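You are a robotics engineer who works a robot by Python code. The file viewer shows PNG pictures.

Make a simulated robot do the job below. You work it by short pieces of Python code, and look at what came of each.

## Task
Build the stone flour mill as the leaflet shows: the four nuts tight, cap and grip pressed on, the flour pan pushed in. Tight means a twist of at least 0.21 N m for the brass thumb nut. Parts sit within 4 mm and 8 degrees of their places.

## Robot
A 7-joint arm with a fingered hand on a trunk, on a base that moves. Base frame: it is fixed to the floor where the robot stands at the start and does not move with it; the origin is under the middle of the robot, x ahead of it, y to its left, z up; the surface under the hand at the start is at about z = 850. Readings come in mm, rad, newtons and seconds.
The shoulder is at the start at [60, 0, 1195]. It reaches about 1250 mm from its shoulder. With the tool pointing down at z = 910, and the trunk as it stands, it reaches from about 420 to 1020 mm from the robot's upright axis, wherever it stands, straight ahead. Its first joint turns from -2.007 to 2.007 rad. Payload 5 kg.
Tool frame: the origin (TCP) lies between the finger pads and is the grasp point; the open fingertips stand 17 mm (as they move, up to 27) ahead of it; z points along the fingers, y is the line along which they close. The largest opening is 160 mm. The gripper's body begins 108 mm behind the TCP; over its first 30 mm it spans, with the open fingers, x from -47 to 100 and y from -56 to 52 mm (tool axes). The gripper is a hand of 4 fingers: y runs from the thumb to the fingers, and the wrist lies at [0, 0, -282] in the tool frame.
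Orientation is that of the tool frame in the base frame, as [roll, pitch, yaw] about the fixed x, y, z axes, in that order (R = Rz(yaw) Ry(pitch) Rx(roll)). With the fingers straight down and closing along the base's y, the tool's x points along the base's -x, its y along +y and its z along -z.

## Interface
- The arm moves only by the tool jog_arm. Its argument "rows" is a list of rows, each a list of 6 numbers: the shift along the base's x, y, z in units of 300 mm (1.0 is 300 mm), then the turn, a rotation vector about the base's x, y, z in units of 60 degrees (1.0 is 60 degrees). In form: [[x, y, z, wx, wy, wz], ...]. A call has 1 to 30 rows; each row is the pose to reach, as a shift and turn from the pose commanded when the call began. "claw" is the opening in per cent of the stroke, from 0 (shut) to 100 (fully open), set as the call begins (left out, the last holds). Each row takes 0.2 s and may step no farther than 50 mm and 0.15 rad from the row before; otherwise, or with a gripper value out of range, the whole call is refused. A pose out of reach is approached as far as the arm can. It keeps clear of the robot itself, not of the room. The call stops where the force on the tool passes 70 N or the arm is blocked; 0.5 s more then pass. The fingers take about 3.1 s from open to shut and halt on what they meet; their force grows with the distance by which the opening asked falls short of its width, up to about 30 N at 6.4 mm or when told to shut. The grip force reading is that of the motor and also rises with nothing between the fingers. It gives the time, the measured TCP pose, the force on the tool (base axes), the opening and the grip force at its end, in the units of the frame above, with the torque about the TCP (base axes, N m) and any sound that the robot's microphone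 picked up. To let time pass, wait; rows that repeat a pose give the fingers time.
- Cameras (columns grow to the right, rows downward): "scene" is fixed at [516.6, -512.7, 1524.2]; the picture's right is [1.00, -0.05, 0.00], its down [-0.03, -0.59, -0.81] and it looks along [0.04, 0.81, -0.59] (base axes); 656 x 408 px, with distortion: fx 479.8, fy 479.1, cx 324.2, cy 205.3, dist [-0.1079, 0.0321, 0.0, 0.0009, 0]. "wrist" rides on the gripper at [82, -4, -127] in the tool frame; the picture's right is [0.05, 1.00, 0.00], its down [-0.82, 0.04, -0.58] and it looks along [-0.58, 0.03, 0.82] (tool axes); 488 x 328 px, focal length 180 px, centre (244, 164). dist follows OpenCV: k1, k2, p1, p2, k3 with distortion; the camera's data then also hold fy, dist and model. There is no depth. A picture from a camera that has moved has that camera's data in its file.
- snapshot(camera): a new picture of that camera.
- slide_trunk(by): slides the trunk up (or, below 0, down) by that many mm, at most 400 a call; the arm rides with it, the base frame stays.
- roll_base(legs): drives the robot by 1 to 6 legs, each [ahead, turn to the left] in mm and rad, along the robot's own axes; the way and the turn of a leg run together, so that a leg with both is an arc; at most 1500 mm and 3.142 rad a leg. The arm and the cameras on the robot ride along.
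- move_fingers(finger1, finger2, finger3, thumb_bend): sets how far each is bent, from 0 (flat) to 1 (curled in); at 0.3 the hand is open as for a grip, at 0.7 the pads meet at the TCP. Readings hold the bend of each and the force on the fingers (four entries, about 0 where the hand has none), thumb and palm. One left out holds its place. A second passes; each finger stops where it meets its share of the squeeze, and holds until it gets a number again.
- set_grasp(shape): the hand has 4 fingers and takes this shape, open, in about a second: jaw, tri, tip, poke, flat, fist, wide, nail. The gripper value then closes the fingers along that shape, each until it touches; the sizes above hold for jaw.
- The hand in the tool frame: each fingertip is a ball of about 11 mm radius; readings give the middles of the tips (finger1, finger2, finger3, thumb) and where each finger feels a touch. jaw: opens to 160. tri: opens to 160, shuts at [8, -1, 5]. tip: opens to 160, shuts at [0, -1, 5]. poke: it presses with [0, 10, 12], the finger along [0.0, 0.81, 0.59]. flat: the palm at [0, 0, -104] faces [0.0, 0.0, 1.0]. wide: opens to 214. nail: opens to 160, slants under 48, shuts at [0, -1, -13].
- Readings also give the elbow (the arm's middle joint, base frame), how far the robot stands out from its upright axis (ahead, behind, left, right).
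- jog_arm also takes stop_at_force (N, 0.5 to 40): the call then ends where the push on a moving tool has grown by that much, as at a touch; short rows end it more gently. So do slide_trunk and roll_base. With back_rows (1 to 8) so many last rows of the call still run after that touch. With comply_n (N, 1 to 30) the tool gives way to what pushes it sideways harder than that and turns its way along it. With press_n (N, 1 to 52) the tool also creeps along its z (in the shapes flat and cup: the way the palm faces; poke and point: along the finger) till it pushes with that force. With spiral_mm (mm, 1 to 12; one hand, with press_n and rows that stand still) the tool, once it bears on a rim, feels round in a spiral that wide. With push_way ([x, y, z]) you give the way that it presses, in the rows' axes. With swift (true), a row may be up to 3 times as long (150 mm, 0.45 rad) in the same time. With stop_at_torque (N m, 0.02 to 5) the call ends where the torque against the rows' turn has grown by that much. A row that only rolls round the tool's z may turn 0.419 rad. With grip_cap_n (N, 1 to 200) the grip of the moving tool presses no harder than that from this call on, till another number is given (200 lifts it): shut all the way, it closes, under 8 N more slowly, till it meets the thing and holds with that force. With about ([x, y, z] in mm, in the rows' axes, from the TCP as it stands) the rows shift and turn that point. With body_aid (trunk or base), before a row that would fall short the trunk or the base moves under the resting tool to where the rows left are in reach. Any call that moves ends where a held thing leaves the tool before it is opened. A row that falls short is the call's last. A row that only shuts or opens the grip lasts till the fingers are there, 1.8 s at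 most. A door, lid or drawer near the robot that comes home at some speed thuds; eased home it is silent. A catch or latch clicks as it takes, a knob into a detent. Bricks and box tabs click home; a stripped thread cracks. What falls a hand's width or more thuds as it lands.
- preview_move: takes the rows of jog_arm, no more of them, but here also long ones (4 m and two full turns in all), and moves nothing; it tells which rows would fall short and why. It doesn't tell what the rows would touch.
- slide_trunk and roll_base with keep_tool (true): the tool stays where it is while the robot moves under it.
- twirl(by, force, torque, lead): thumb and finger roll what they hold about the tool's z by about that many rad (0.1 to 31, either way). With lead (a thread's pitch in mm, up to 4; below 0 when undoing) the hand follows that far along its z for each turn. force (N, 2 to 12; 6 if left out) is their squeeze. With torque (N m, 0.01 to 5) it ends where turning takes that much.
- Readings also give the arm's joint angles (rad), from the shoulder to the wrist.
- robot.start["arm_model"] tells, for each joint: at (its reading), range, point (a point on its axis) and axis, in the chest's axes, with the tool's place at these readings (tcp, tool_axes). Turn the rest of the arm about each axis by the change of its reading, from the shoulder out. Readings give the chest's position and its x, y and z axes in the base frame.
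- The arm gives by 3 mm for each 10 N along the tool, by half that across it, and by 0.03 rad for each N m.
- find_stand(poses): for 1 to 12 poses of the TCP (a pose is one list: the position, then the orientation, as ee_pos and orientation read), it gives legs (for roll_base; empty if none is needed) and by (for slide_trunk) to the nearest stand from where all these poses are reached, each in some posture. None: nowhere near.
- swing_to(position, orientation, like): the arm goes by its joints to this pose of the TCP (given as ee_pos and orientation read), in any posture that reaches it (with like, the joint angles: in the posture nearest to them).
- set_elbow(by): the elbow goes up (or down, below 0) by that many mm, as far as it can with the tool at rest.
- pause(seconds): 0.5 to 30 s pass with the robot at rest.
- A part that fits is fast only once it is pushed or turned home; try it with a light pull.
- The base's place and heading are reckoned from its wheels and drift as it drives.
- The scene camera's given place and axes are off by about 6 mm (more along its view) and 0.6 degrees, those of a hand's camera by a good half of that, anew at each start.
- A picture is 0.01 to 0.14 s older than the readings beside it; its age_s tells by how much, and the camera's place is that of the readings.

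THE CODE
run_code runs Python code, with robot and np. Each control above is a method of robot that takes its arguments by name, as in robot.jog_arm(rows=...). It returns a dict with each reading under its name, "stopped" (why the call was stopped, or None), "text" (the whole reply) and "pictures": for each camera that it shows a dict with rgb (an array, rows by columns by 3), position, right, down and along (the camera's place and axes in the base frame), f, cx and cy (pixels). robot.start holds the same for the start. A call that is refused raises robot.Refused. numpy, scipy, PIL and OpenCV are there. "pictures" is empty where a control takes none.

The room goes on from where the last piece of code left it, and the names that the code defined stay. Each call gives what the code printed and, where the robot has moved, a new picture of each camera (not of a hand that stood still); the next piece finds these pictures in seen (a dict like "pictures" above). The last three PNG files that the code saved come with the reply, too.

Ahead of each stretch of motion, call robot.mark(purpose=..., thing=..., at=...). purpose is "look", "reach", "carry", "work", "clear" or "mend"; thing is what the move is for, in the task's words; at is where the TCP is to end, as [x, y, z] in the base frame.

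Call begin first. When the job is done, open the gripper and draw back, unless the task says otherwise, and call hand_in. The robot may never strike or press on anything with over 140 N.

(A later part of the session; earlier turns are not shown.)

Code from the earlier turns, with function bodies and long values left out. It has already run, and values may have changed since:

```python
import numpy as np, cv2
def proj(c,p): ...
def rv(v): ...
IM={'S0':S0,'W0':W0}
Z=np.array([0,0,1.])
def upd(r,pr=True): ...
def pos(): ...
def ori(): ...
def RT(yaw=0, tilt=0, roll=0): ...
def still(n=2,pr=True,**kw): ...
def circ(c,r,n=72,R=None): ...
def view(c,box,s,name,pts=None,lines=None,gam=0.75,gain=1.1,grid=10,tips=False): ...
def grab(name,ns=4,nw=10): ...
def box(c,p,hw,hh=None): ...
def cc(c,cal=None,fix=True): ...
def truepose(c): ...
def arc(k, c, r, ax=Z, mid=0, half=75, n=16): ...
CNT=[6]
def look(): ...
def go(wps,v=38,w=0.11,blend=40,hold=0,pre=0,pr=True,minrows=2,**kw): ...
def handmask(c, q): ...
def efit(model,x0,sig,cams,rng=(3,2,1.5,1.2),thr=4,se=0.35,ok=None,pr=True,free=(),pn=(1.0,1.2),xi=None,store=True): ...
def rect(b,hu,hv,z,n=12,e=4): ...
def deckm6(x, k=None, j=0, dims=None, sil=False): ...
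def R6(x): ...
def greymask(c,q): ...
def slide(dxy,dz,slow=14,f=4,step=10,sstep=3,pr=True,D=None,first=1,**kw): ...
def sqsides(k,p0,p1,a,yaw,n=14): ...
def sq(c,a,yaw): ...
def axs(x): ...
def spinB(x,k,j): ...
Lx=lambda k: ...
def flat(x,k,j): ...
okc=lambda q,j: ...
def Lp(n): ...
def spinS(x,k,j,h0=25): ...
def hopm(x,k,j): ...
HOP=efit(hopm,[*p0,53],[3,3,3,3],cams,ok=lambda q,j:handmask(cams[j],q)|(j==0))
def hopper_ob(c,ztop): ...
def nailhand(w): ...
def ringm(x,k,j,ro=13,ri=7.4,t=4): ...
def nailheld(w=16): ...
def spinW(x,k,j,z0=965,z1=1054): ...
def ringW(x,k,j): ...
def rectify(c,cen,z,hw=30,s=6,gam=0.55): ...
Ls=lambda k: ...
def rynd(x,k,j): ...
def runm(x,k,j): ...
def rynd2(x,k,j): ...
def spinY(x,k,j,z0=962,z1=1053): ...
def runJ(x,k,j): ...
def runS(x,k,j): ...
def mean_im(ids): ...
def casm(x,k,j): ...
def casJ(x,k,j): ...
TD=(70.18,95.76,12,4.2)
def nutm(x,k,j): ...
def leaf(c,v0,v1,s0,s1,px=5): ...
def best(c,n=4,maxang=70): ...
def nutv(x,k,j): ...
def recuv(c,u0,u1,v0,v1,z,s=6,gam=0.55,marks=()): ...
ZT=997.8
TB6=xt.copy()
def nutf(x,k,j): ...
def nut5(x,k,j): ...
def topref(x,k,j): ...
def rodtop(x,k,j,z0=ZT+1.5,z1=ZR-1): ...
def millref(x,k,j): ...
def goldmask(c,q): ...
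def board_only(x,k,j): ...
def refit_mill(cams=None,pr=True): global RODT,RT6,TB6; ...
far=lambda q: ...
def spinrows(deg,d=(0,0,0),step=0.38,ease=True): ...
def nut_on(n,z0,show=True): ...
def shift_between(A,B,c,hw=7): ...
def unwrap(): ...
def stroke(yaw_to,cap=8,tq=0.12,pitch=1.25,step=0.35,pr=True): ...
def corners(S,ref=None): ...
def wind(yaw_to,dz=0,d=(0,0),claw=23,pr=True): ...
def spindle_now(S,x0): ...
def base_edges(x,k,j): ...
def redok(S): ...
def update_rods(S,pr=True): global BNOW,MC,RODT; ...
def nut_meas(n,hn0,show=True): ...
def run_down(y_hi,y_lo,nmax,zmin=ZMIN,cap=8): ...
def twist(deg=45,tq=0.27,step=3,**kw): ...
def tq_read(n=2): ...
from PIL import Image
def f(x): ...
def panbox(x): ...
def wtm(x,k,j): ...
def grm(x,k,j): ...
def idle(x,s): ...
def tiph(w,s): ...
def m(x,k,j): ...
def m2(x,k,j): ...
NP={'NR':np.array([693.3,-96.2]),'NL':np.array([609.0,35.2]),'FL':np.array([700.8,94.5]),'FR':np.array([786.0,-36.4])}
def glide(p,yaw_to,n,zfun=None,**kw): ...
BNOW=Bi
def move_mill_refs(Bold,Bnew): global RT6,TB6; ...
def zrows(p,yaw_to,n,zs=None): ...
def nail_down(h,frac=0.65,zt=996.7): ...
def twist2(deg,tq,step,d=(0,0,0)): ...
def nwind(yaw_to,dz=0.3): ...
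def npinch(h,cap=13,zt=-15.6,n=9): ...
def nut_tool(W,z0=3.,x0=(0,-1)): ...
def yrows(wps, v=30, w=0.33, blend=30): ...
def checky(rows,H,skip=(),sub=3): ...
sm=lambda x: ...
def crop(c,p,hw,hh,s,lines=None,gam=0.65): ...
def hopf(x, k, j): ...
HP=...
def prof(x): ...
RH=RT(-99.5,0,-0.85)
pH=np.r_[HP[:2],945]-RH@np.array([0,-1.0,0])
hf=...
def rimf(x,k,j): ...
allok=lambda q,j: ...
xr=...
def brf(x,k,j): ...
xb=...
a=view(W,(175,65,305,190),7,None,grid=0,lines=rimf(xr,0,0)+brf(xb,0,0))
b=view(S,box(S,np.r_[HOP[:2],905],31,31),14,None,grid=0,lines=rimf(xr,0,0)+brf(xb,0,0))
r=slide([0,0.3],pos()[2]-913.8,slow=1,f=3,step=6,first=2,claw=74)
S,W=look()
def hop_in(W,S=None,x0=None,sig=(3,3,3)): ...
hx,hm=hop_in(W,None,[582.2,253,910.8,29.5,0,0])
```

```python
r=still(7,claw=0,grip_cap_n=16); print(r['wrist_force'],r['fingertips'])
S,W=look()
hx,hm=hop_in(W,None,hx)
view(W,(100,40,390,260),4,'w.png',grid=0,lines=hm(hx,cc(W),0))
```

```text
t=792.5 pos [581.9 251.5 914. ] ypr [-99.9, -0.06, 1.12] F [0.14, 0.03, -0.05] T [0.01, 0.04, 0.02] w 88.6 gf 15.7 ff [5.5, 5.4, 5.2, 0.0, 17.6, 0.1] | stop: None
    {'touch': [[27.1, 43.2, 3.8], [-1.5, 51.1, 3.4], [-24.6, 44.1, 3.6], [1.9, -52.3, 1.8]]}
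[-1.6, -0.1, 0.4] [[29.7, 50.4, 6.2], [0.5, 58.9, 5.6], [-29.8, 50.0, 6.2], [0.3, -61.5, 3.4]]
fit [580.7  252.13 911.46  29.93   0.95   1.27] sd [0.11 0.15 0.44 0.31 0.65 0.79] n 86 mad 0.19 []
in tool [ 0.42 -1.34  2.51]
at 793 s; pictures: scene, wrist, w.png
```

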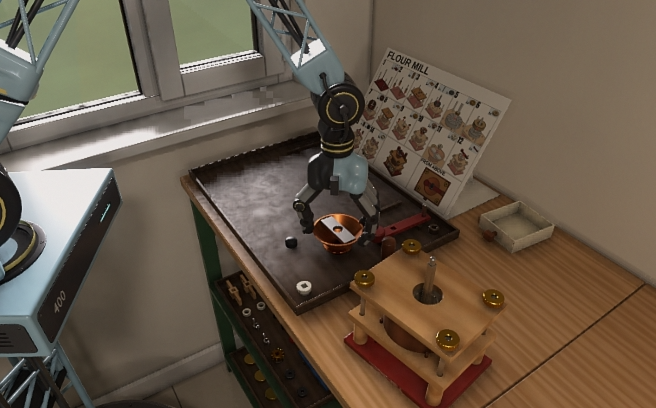

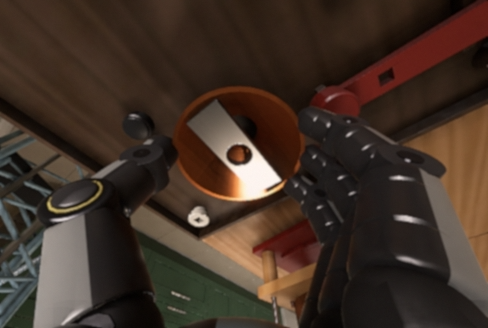

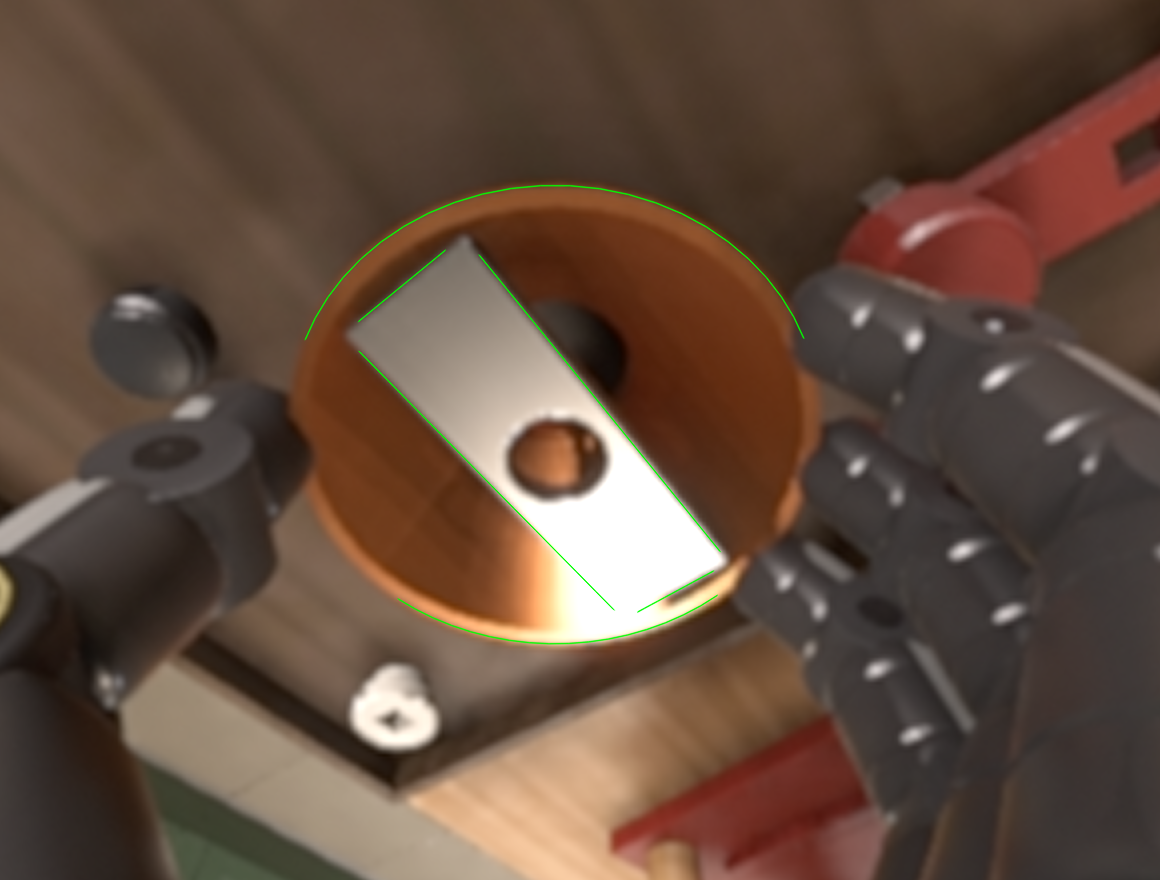

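```python
robot.mark(purpose='carry',thing='hopper',at=[*MC,1040])
hh=ori().T@(hx[:3]-pos()); R1=rv([0,0,np.radians(BNOW[2]-29.7)])@ori()
tgt=np.r_[MC,1132]-R1@hh
r=go([(pos()+[0,0,130],ori()),(tgt+[-25,62,22],R1),(tgt,R1)],v=32,w=0.1,blend=[70,40]); unwrap(); print(r['fingertips'])
S,W=look()
def nutsref(x,k,j):
    L=[]
    for n in NP:
        c=np.r_[NP[n],1011.8]; L+=[arc(k,c,15.15,Z,180,60,10),arc(k,c-Z*7.6,15.15,Z,0,60,10)]
    return L
hx,hm=hop_in(W,None,[*(pos()+ori()@hh),38.6,0,0])
view(W,(60,0,430,280),3,'w.png',grid=0,lines=hm(hx,cc(W),0)+nutsref(0,cc(W),0)+topref(0,cc(W),0))
view(S,(380,160,510,340),6,'a.png',grid=0,lines=hm(hx,cc(S),0))
```

```text
t=796.3 pos [ 695.9  -21.2 1135.3] ypr [-90.91, -0.0, 1.35] F [-0.7, -0.7, -4.7] T [-0.01, -0.02, 0.01] w 88.5 gf 16.3 ff [6.1, 5.7, 5.6, 0.1, 17.0, 0.1] | stop: None
    {'touch': [[27.2, 42.5, 3.8], [-1.1, 51.2, 4.0], [-24.7, 44.0, 4.1], [0.2, -51.4, 2.7]]}
[[29.7, 50.4, 6.2], [0.5, 58.9, 5.6], [-29.8, 50.0, 6.2], [0.3, -61.5, 3.4]]
fit [ 694.57  -21.4  1133.05   38.35    1.14    0.34] sd [0.1  0.16 0.42 0.31 0.65 0.77] n 80 mad 0.15 []
in tool [-0.22 -1.38  2.22]
at 796 s; pictures: scene, wrist, w.png, a.png
```

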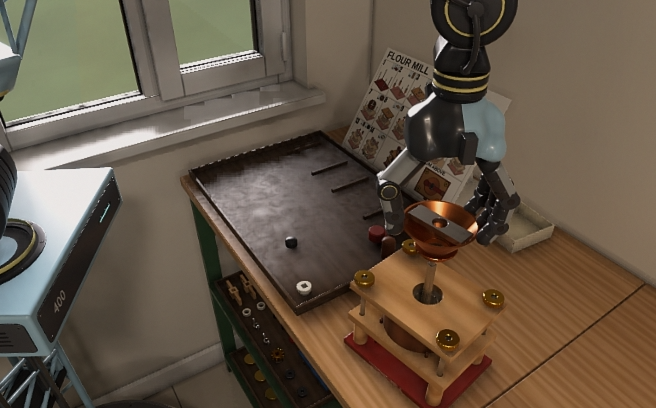

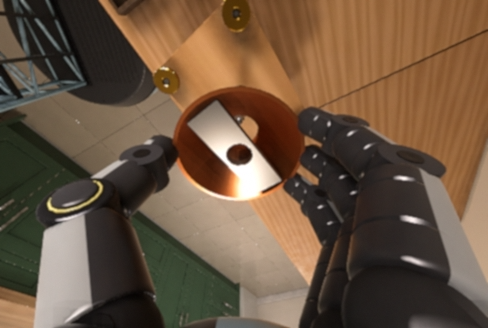

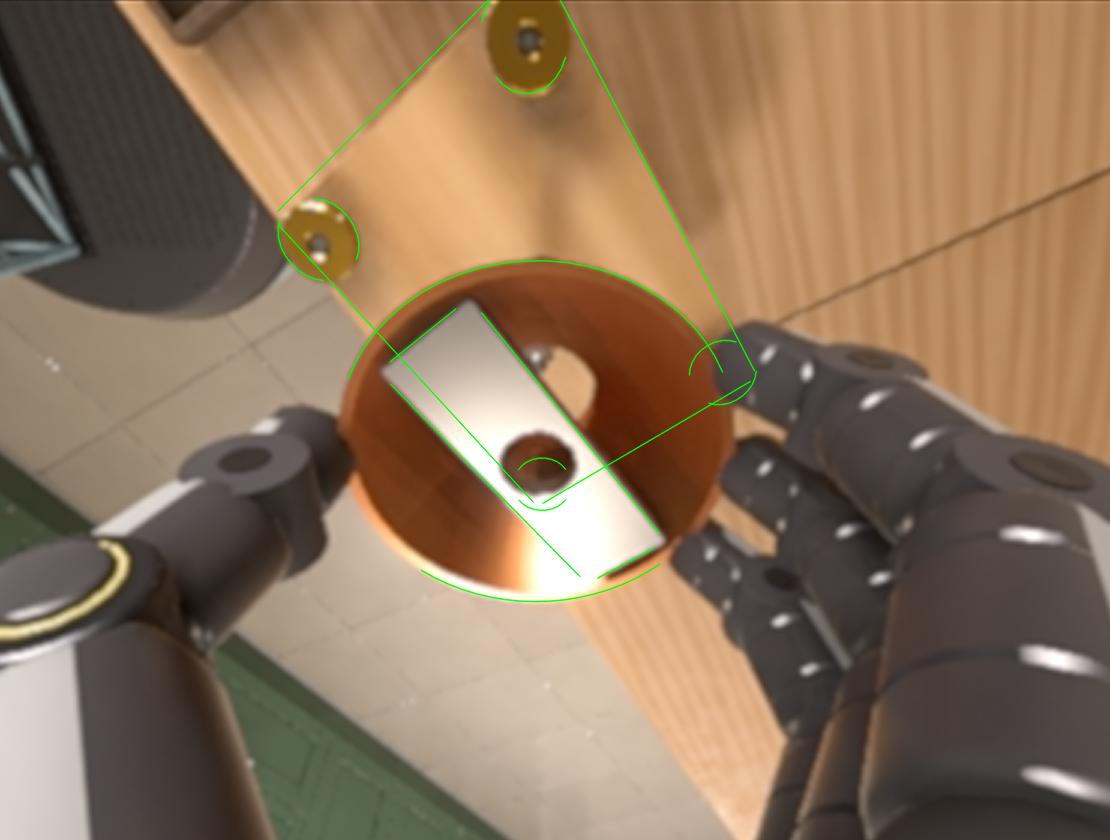

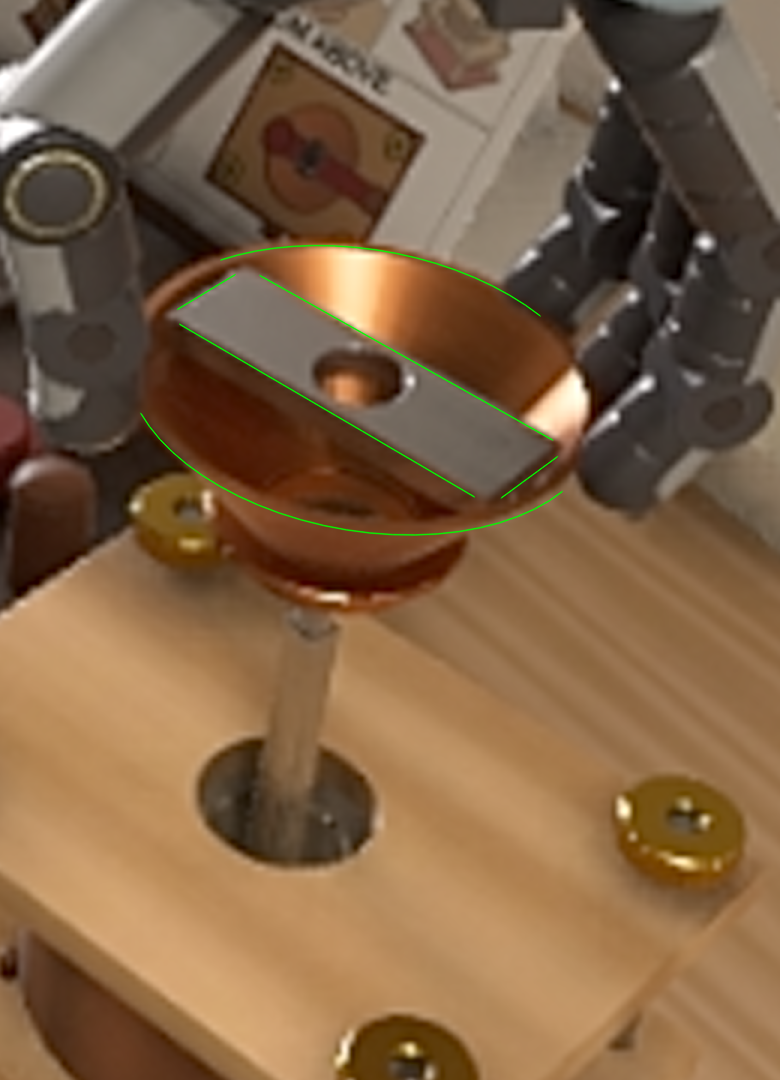

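```python
Sprev=IM['S%d'%(CNT[0]-1)]
hole=efit(lambda x,k,j:[circ([x[0],x[1],ZT],x[2],60)],[*MC,21],[3,3,2],[Sprev],ok=lambda q,j:abs(q[:,0]-proj(cc(Sprev),np.r_[MC,1008])[0])>6)
NPf={}
for n in NP:
    y=efit(lambda x,k,j:[arc(k,np.r_[x[:2],1011.8],15.1,Z,180,70,16),arc(k,np.r_[x[:2],1004.2],15.1,Z,0,70,16)],NP[n],[2,2],[Sprev],pr=False); NPf[n]=y; print(n,y,NP[n])
print(np.mean(list(NPf.values()),0),TB6)
tb=efit(lambda x,k,j:deckm6([x[0],x[1],ZT,x[2],0,0],k,j,TD)[:4],[TB6[0],TB6[1],TB6[3]],[2,2,1],[Sprev])
view(Sprev,box(S,np.r_[MC,1035],24,32),14,'a.png',grid=10,lines=[circ([*hole[:2],ZT],hole[2]),circ([*MC,1069.4],4)]+sqsides(cc(S),np.r_[MC,1000],np.r_[MC,1057],4.9,38))
view(W,(215,100,275,150),16,'w.png',grid=10,lines=[circ([*MC,1069.4],4)])
```

```text
fit [694.67 -19.    22.5 ] sd [0.19 0.27 0.15] n 46 mad 0.06 []
NR [ 699.41 -114.8 ] [ 698.96 -114.24]
NL [601.99   8.18] [601.91   8.05]
FL [688.22  76.43] [687.3   76.25]
FR [785.17 -45.99] [785.2  -45.45]
[693.7  -19.05] [693.54 -18.4  997.58  37.8   -0.35  -0.05]
fit [694.39 -18.79  38.52] sd [0.23 0.22 0.2 ] n 57 mad 0.16 []
at 796 s; pictures: a.png, w.png
```

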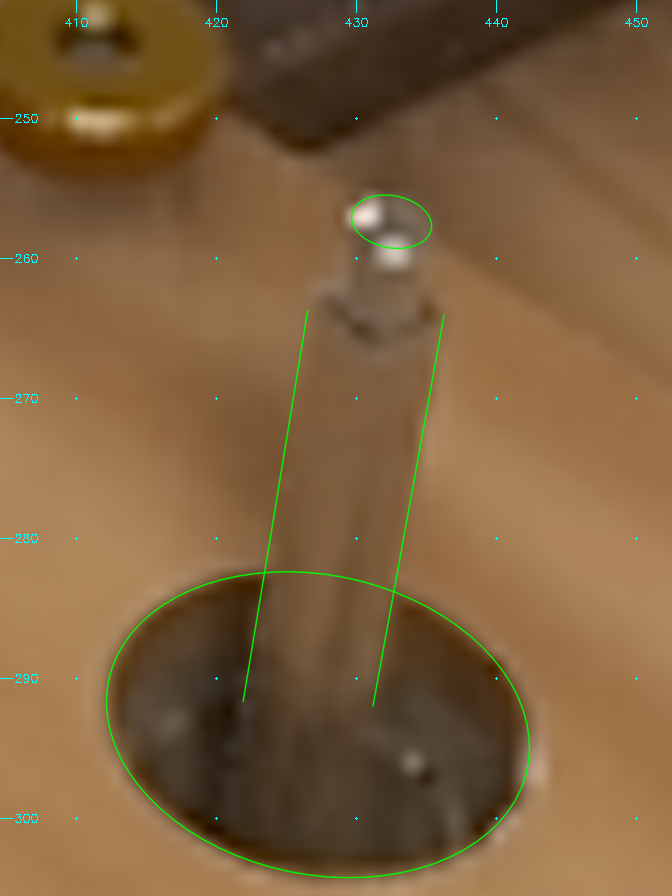

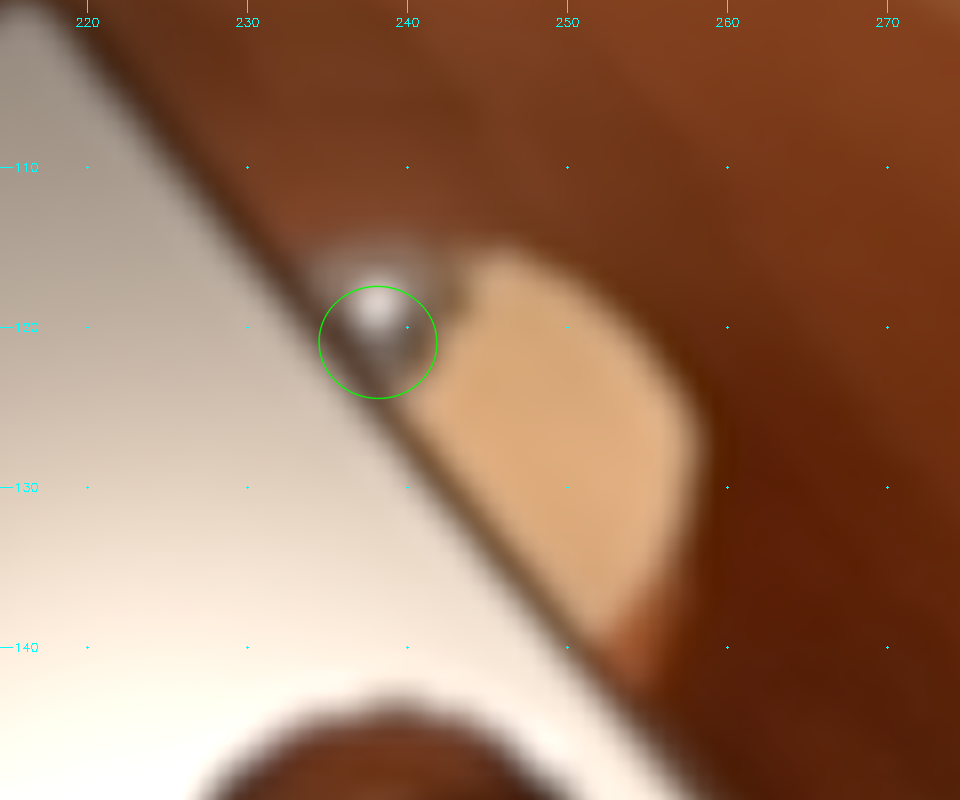

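```python
HC=np.array([694.2,-18.9]); TB6=np.array([694.4,-18.8,997.58,38.5,0,0]); RT6=R6(TB6); NP.update({n:np.array(v) for n,v in NPf.items()})
d=np.r_[(HC-hx[:2])*0.7,0]
r=go([(pos()+d+[0,0,-15],None),(pos()+d+[0,0,1083-pos()[2]],None)],v=14,blend=8)
S,W=look()
def hop_meas(hx):
    global W,S
    x0=np.r_[pos()+ori()@hh,hx[3:]]
    efit(lambda x,k,j:nutsref(x,k,j)+topref(x,k,j),[0.],[1.],[W],free=(0,),ok=lambda q,j:handmask(W,q)&(np.linalg.norm((q-[239,143])/[72,64],axis=1)>1),pn=(1.2,1.0))
    x,m=hop_in(W,S,x0); ax=np.array([x[4],x[5],100.]); ax/=np.linalg.norm(ax); print('to go rim',HC-x[:2],'spout',HC-(x[:3]-ax*48)[:2])
    a=view(W,(110,20,370,240),4,None,grid=0,lines=m(x,cc(W),0)+nutsref(0,cc(W),0)+topref(0,cc(W),0))
    b=view(S,box(S,np.r_[HC,x[2]-25],45,55),8,None,grid=0,lines=m(x,cc(S),1)+[circ([*HC,ZT],22.5)])
    Image.fromarray(np.hstack([a[:880],b[:880]])).save('w.png'); return x
hx=hop_meas(hx)
```

```text
t=797.9 pos [ 694.7  -15.6 1082.7] ypr [-90.91, -0.11, 1.35] F [0.1, -0.5, -4.0] T [0.0, -0.02, 0.0] w 88.5 gf 16.6 ff [6.3, 5.9, 5.8, 0.0, 16.9, 0.0] | stop: None
    {'touch': [[26.8, 42.7, 3.8], [-1.1, 51.7, 4.2], [-25.1, 44.0, 4.2], [1.0, -51.8, 1.9]]}
fit [0.] sd [1.] n 44 mad 0.2 [[-0.44, -1.19, -0.66]]
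fit [ 692.91  -16.18 1080.06   38.38    0.93    0.12] sd [0.09 0.07 0.12 0.25 0.47 0.32] n 165 mad 0.22 []
in tool [ 0.6  -1.41  1.95]
to go rim [ 1.29 -2.72] spout [ 1.74 -2.67]
at 798 s; pictures: scene, wrist, w.png
```

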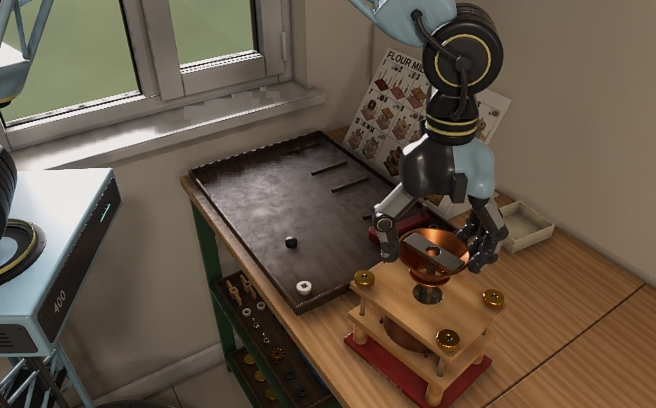

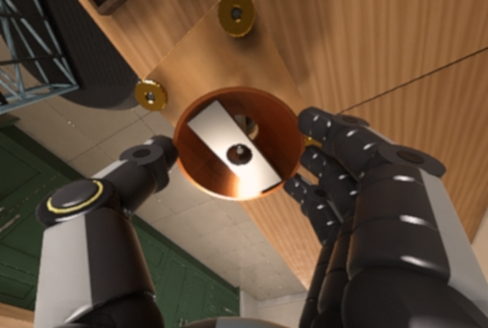

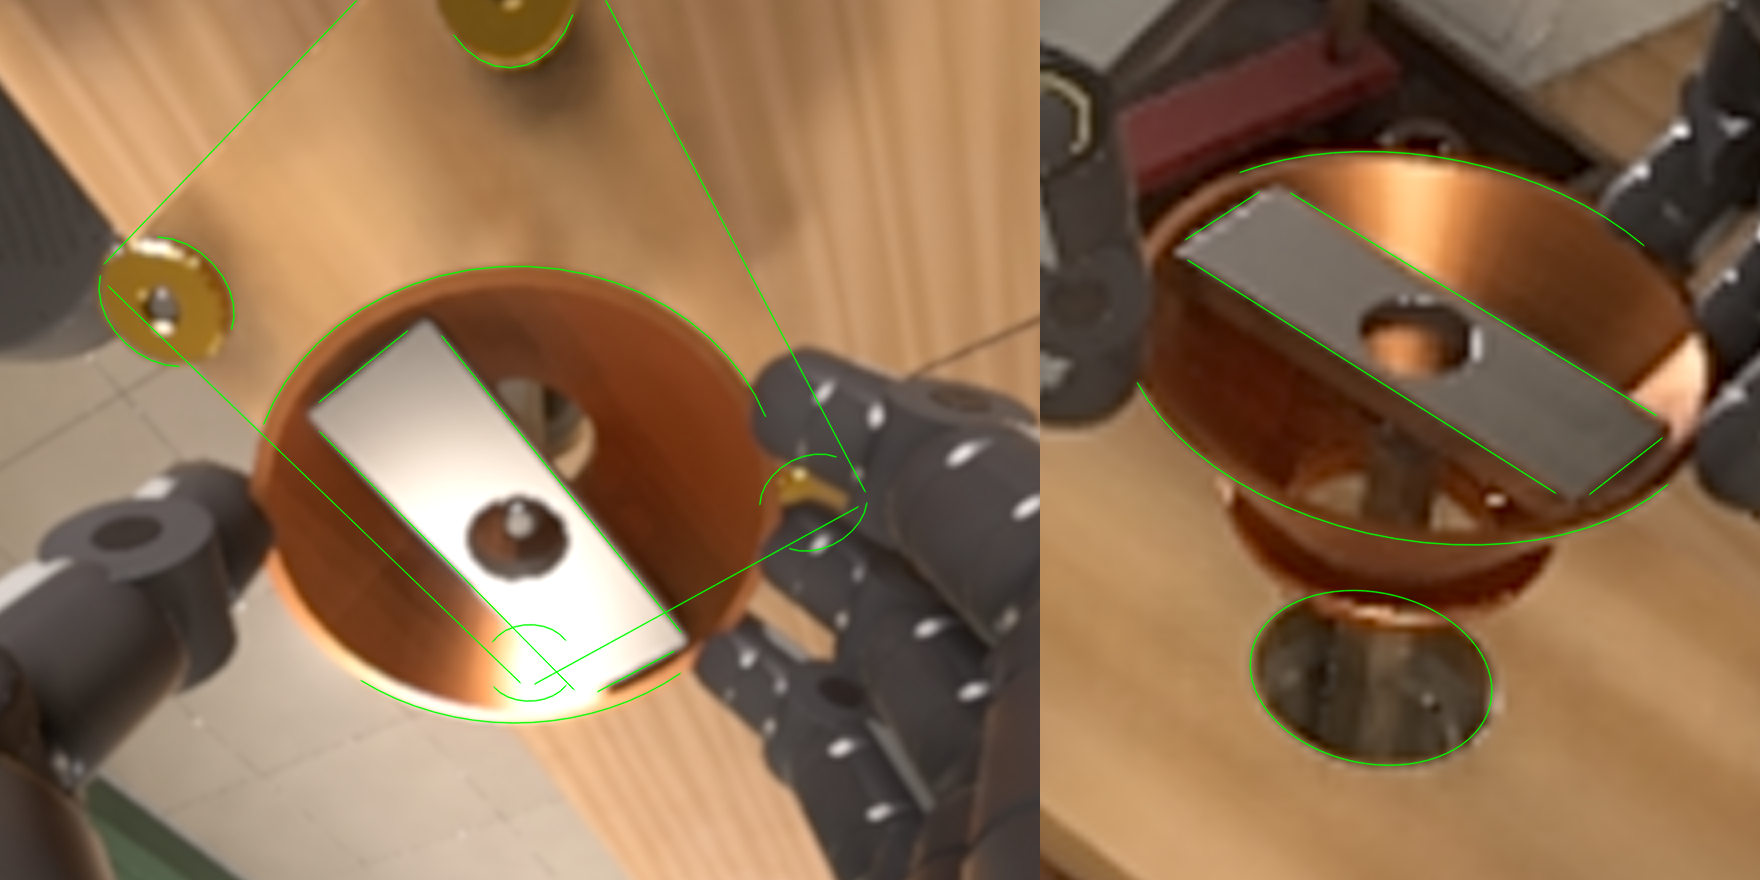

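```python
r=slide([0.8,-1.0],pos()[2]-1055.5,slow=30,f=3,sstep=4.5,first=1)
S,W=look(); hx=hop_meas(hx)
```

```text
t=799.8 pos [ 694.2  -18.8 1055.8] ypr [-90.96, 0.0, 1.24] F [-0.4, -0.1, -3.4] T [-0.02, -0.01, 0.01] w 88.5 gf 16.2 ff [6.1, 5.8, 5.8, 0.0, 16.9, 0.0] | stop: None
    {'touch': [[26.6, 43.7, 3.7], [-1.2, 50.8, 4.1], [-25.4, 43.6, 4.2], [1.3, -51.8, 2.0]]}
fit [0.] sd [1.] n 53 mad 0.26 [[1.2, 1.26, -0.85]]
fit [ 694.14  -17.48 1052.91   38.33    1.05    0.85] sd [0.09 0.08 0.13 0.24 0.47 0.36] n 161 mad 0.19 []
in tool [ 0.04 -1.3   2.02]
to go rim [ 0.06 -1.42] spout [ 0.56 -1.01]
at 800 s; pictures: scene, wrist, w.png
```

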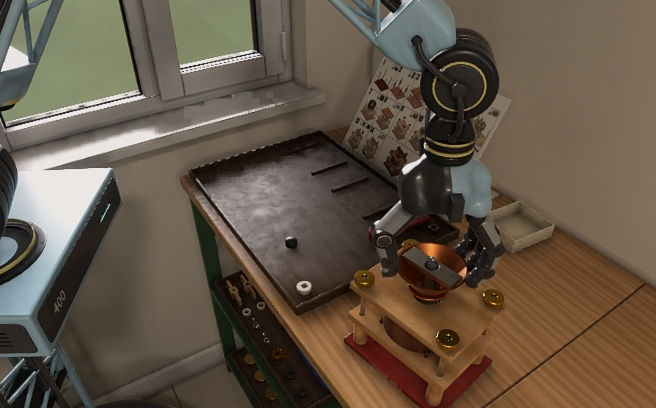

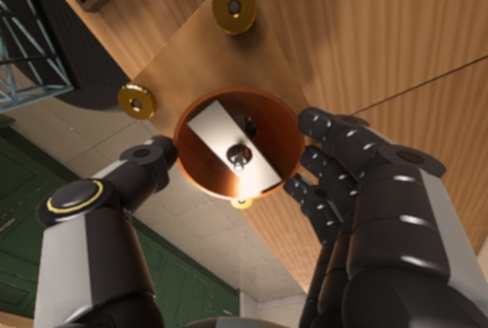

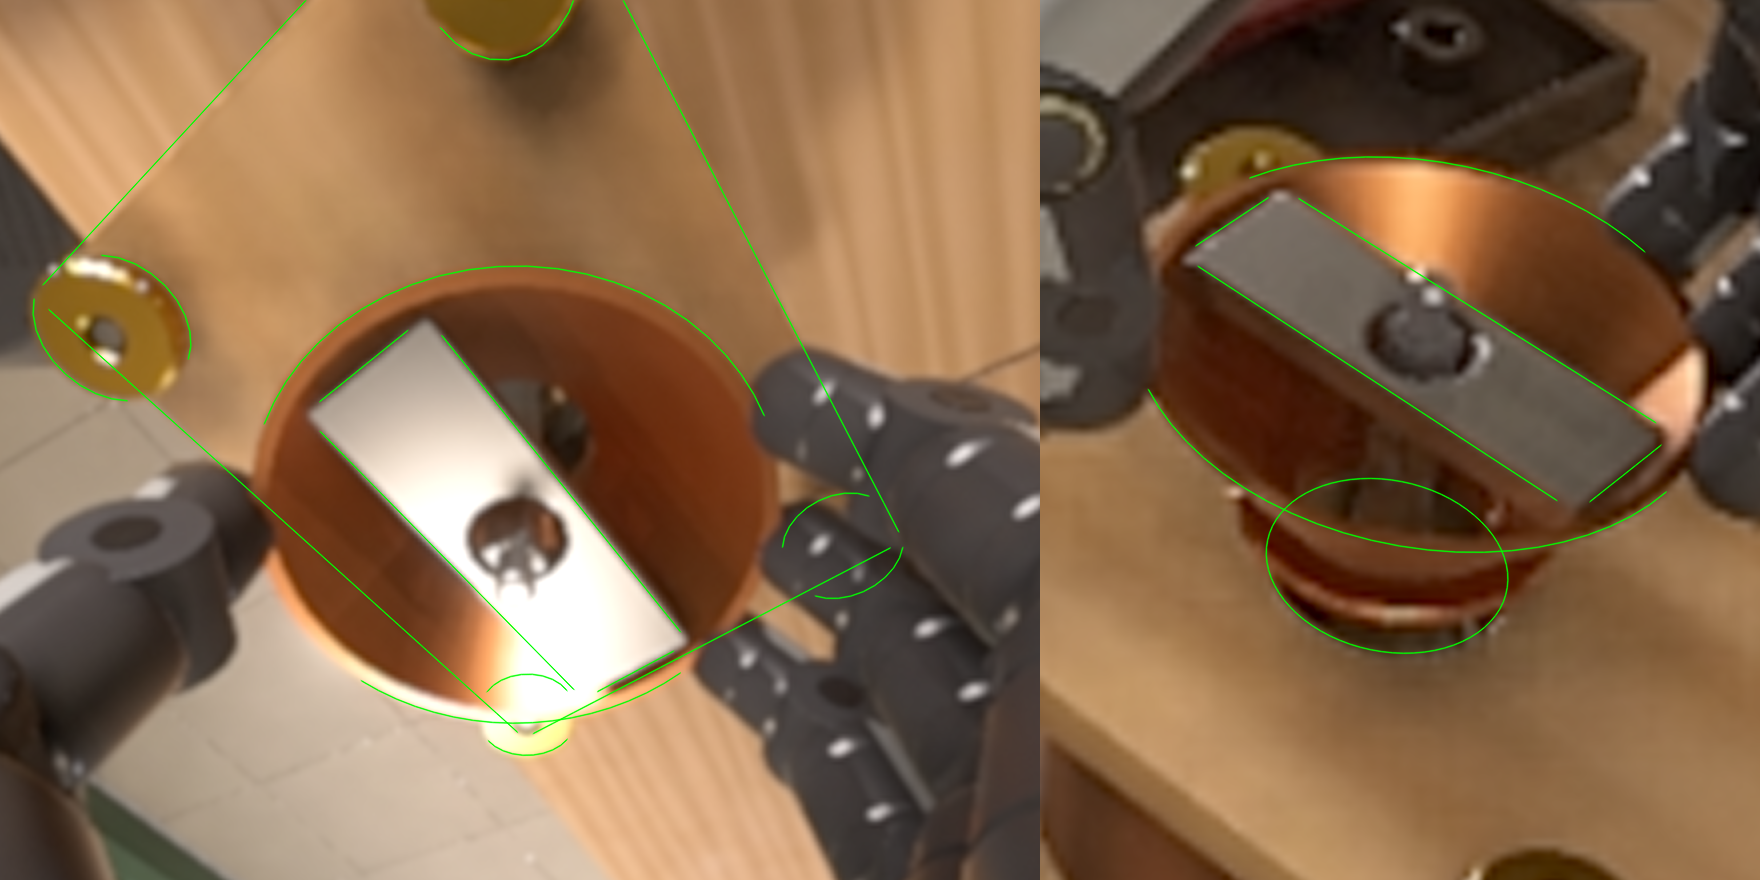

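```python
r=slide([0.3,-0.8],19,slow=30,f=3.5,sstep=2.5,first=1)
S,W=look(); hx=hop_meas(hx)
```

```text
t=801.9 pos [ 695.6  -19.6 1042.9] ypr [-90.85, -0.11, 1.29] F [-1.1, 0.3, -5.1] T [0.0, -0.01, -0.01] w 88.1 gf 15.9 ff [6.7, 6.1, 6.1, 0.0, 18.3, 0.0] | stop: stopped in row 8: the force on the tool changed by as much as was asked; the commanded pose now lies on the row's line, as far along as the tool got
    {'touch': [[27.2, 41.9, 3.8], [-0.7, 51.3, 4.0], [-25.4, 44.6, 3.3], [0.7, -52.6, 1.7]]}
fit [0.] sd [1.] n 58 mad 0.23 [[0.89, 1.1, -0.73]]
fit [ 694.92  -18.29 1039.85   38.38    1.19    1.21] sd [0.09 0.08 0.13 0.24 0.47 0.35] n 160 mad 0.17 []
in tool [ 0.2  -1.63  2.28]
to go rim [-0.72 -0.61] spout [-0.15 -0.03]
at 802 s; pictures: scene, wrist, w.png
```

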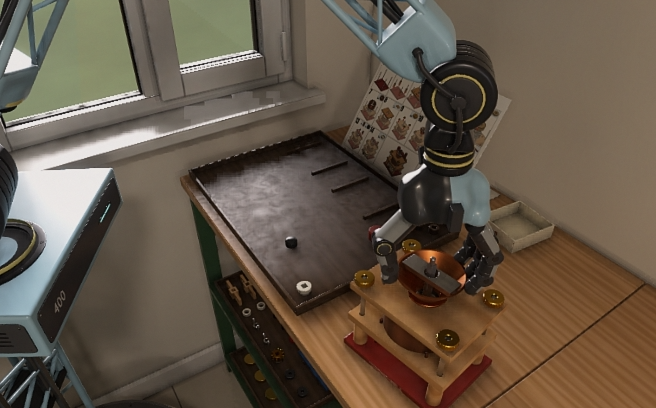

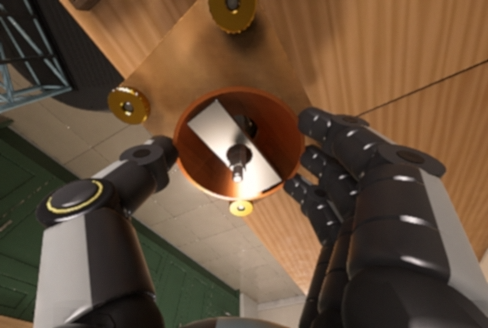

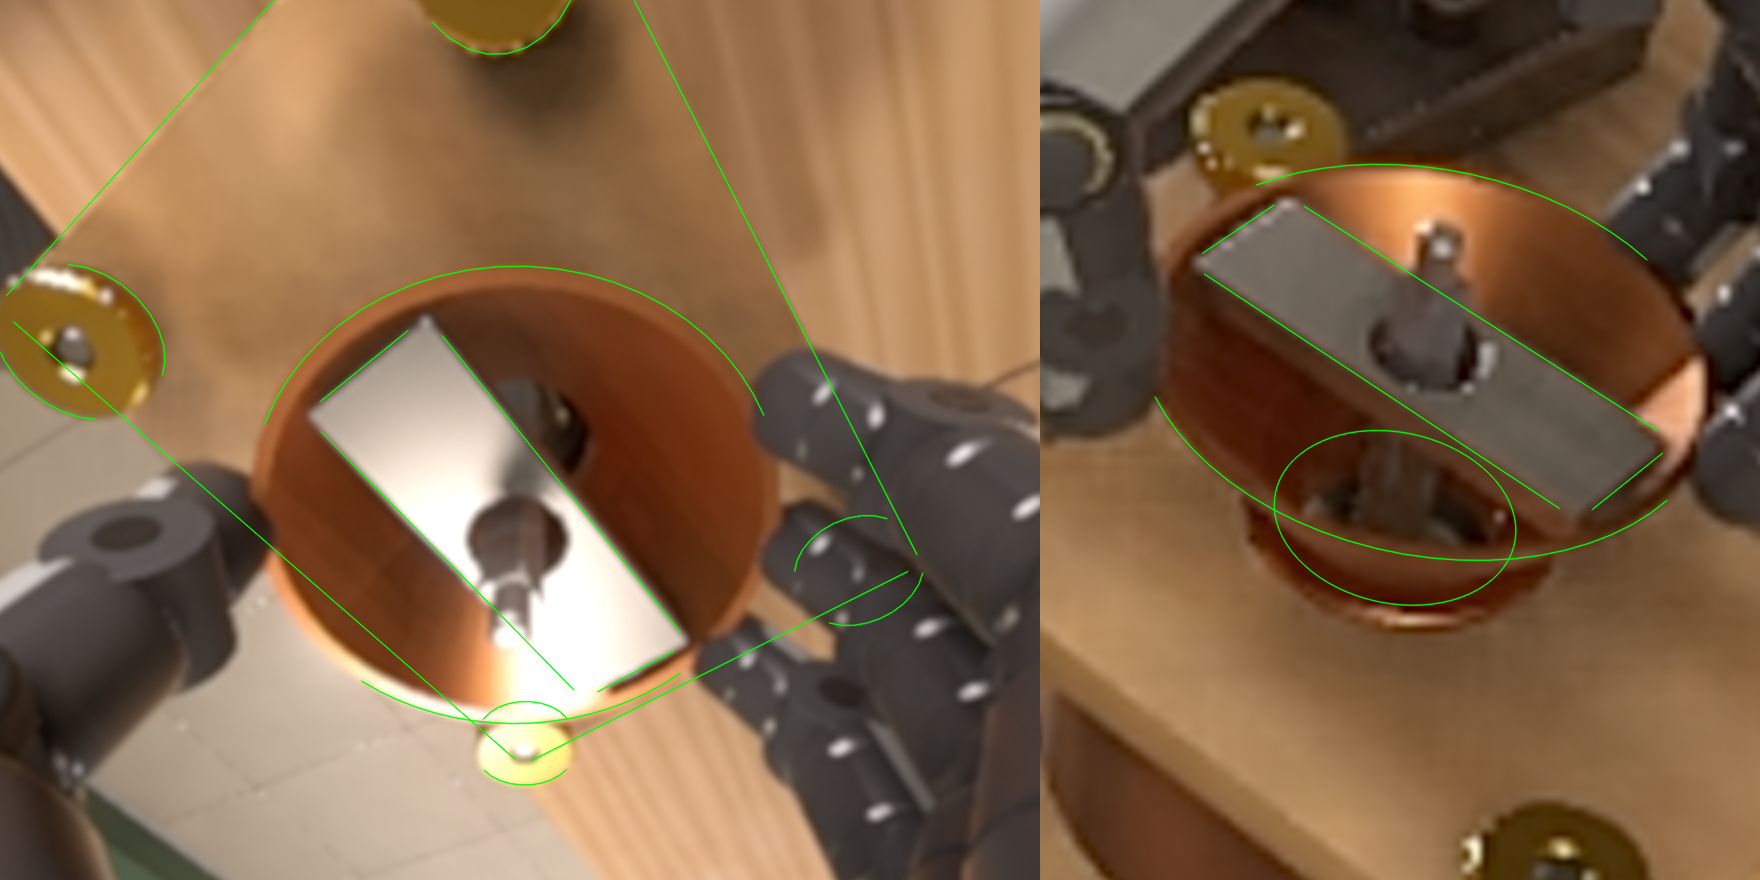

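```python
r=slide([0,0],5,slow=30,f=7,sstep=1.2,first=0.8)
S,W=look(); hx=hop_meas(hx)
```

```text
t=803.3 pos [ 695.4  -19.6 1042.6] ypr [-90.96, 0.0, 1.18] F [0.4, -0.8, -1.7] T [-0.02, 0.07, -0.05] w 88.0 gf 16.3 ff [6.5, 6.1, 6.5, 0.1, 17.9, 0.1] | stop: stopped in row 5: the force on the tool changed by as much as was asked; the commanded pose now lies on the row's line, as far along as the tool got
    {'touch': [[27.3, 43.3, 3.3], [-1.3, 51.5, 2.4], [-25.2, 43.8, 2.7], [0.2, -52.1, 1.4]]}
fit [0.] sd [1.] n 55 mad 0.25 [[0.68, 1.27, -0.92]]
fit [ 694.88  -18.32 1039.72   38.32    1.29    0.73] sd [0.09 0.08 0.14 0.24 0.47 0.35] n 157 mad 0.18 []
in tool [-0.   -1.24  1.94]
to go rim [-0.68 -0.58] spout [-0.06 -0.23]
at 803 s; pictures: scene, wrist, w.png
```

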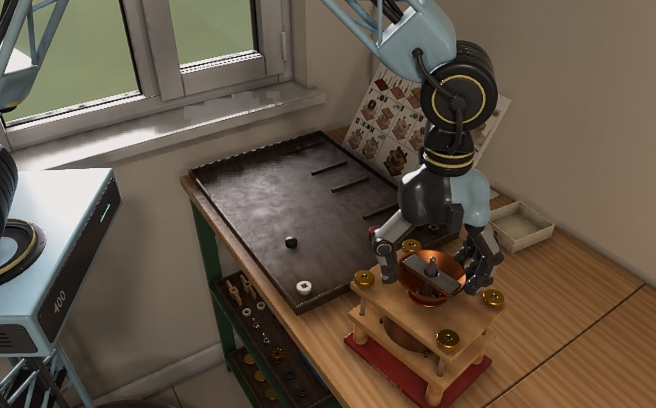

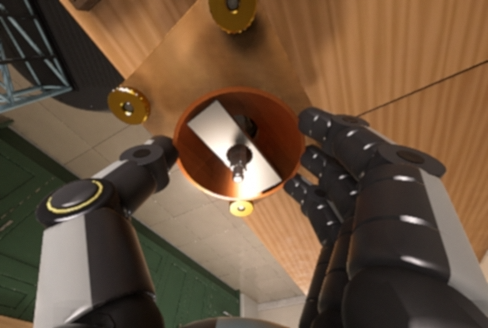

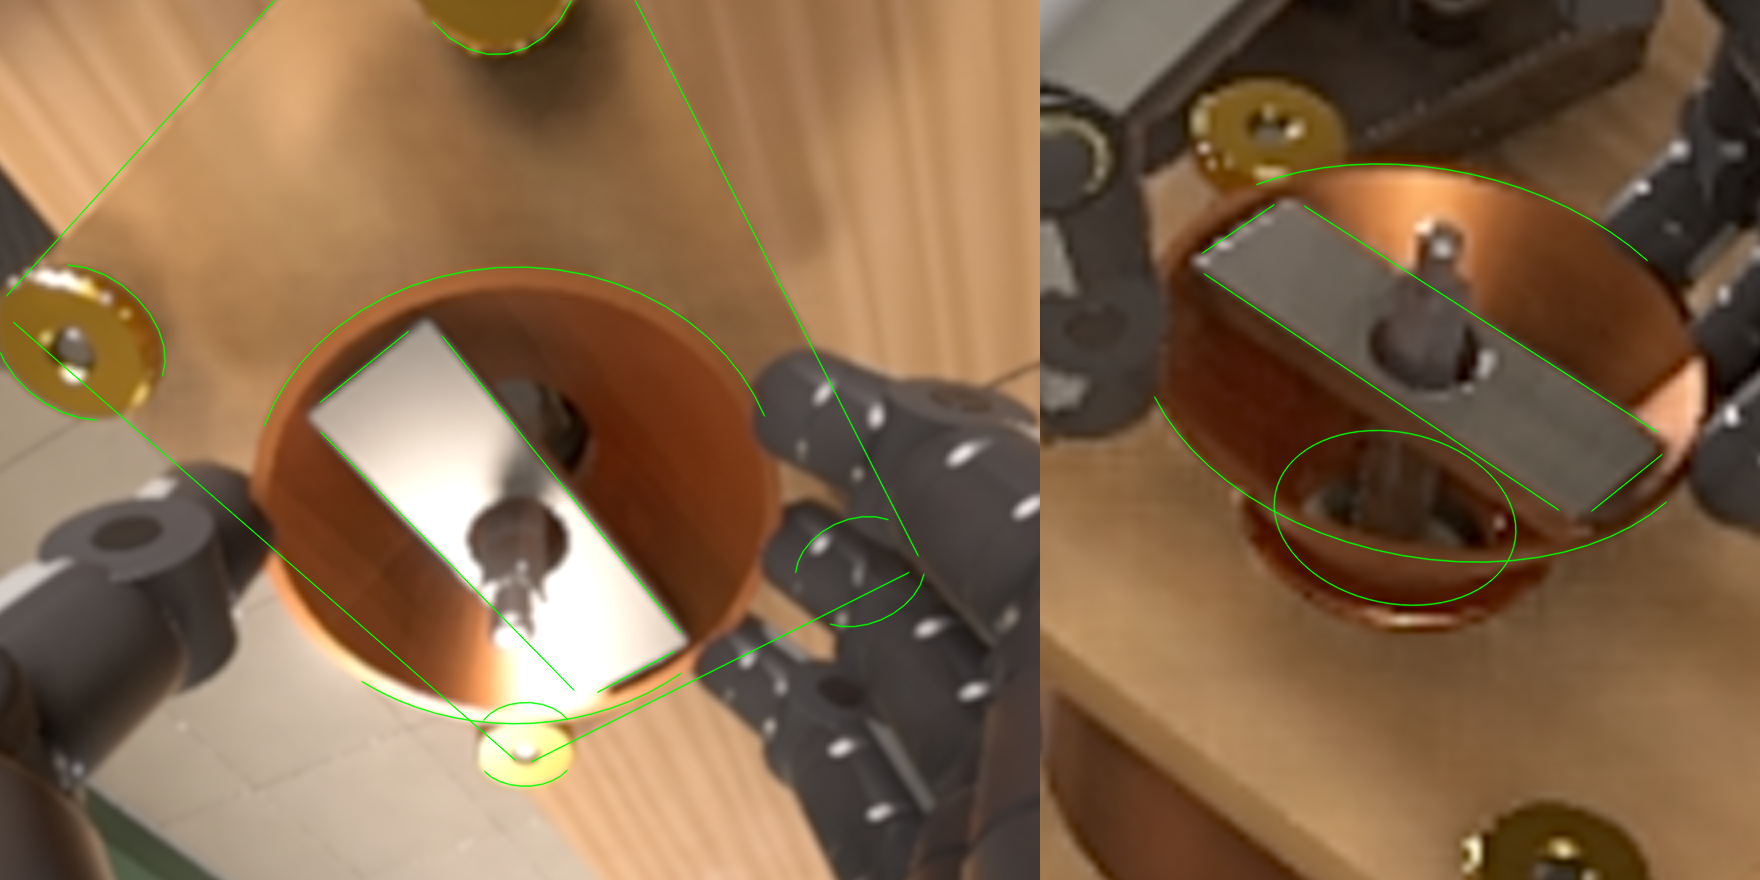

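```python
HOPM=hx.copy()
S,W=grab('H1',12,16)
W['fix']=IM['W%d'%CNT[0]].get('fix',np.zeros(6))
a=view(W,(215,135,265,195),14,None,grid=10,gam=1.3,gain=1.0,lines=[sq([*MC,1057.5],4.9,38.5),circ([*MC,1069.4],4)])
Wq=IM['W199']; Wq.pop('fix',None)
b=view(Wq,(0,100,70,160),14,None,grid=10,lines=[sq([*MC,1057.5],4.9,38.5),circ([*MC,1069.4],4)])
Image.fromarray(np.hstack([a,b])).save('w.png')
ims=[recuv(IM['W%d'%j],480,535,-165,-110,876,s=9,gam=1.0) for j in (154,155,156)]
Image.fromarray(np.hstack(ims)).save('a.png')
Wq=IM['W197']; Wq.pop('fix',None); view(Wq,(0,0,180,110),8,'b.png',grid=10,lines=[sq([*MC,1057.5],4.9,38.5),circ([*MC,1069.4],4)]+sqsides(cc(Wq),np.r_[MC,1000],np.r_[MC,1057.5],4.9,38.5))
```

```text
at 803 s; pictures: w.png, a.png, b.png
```

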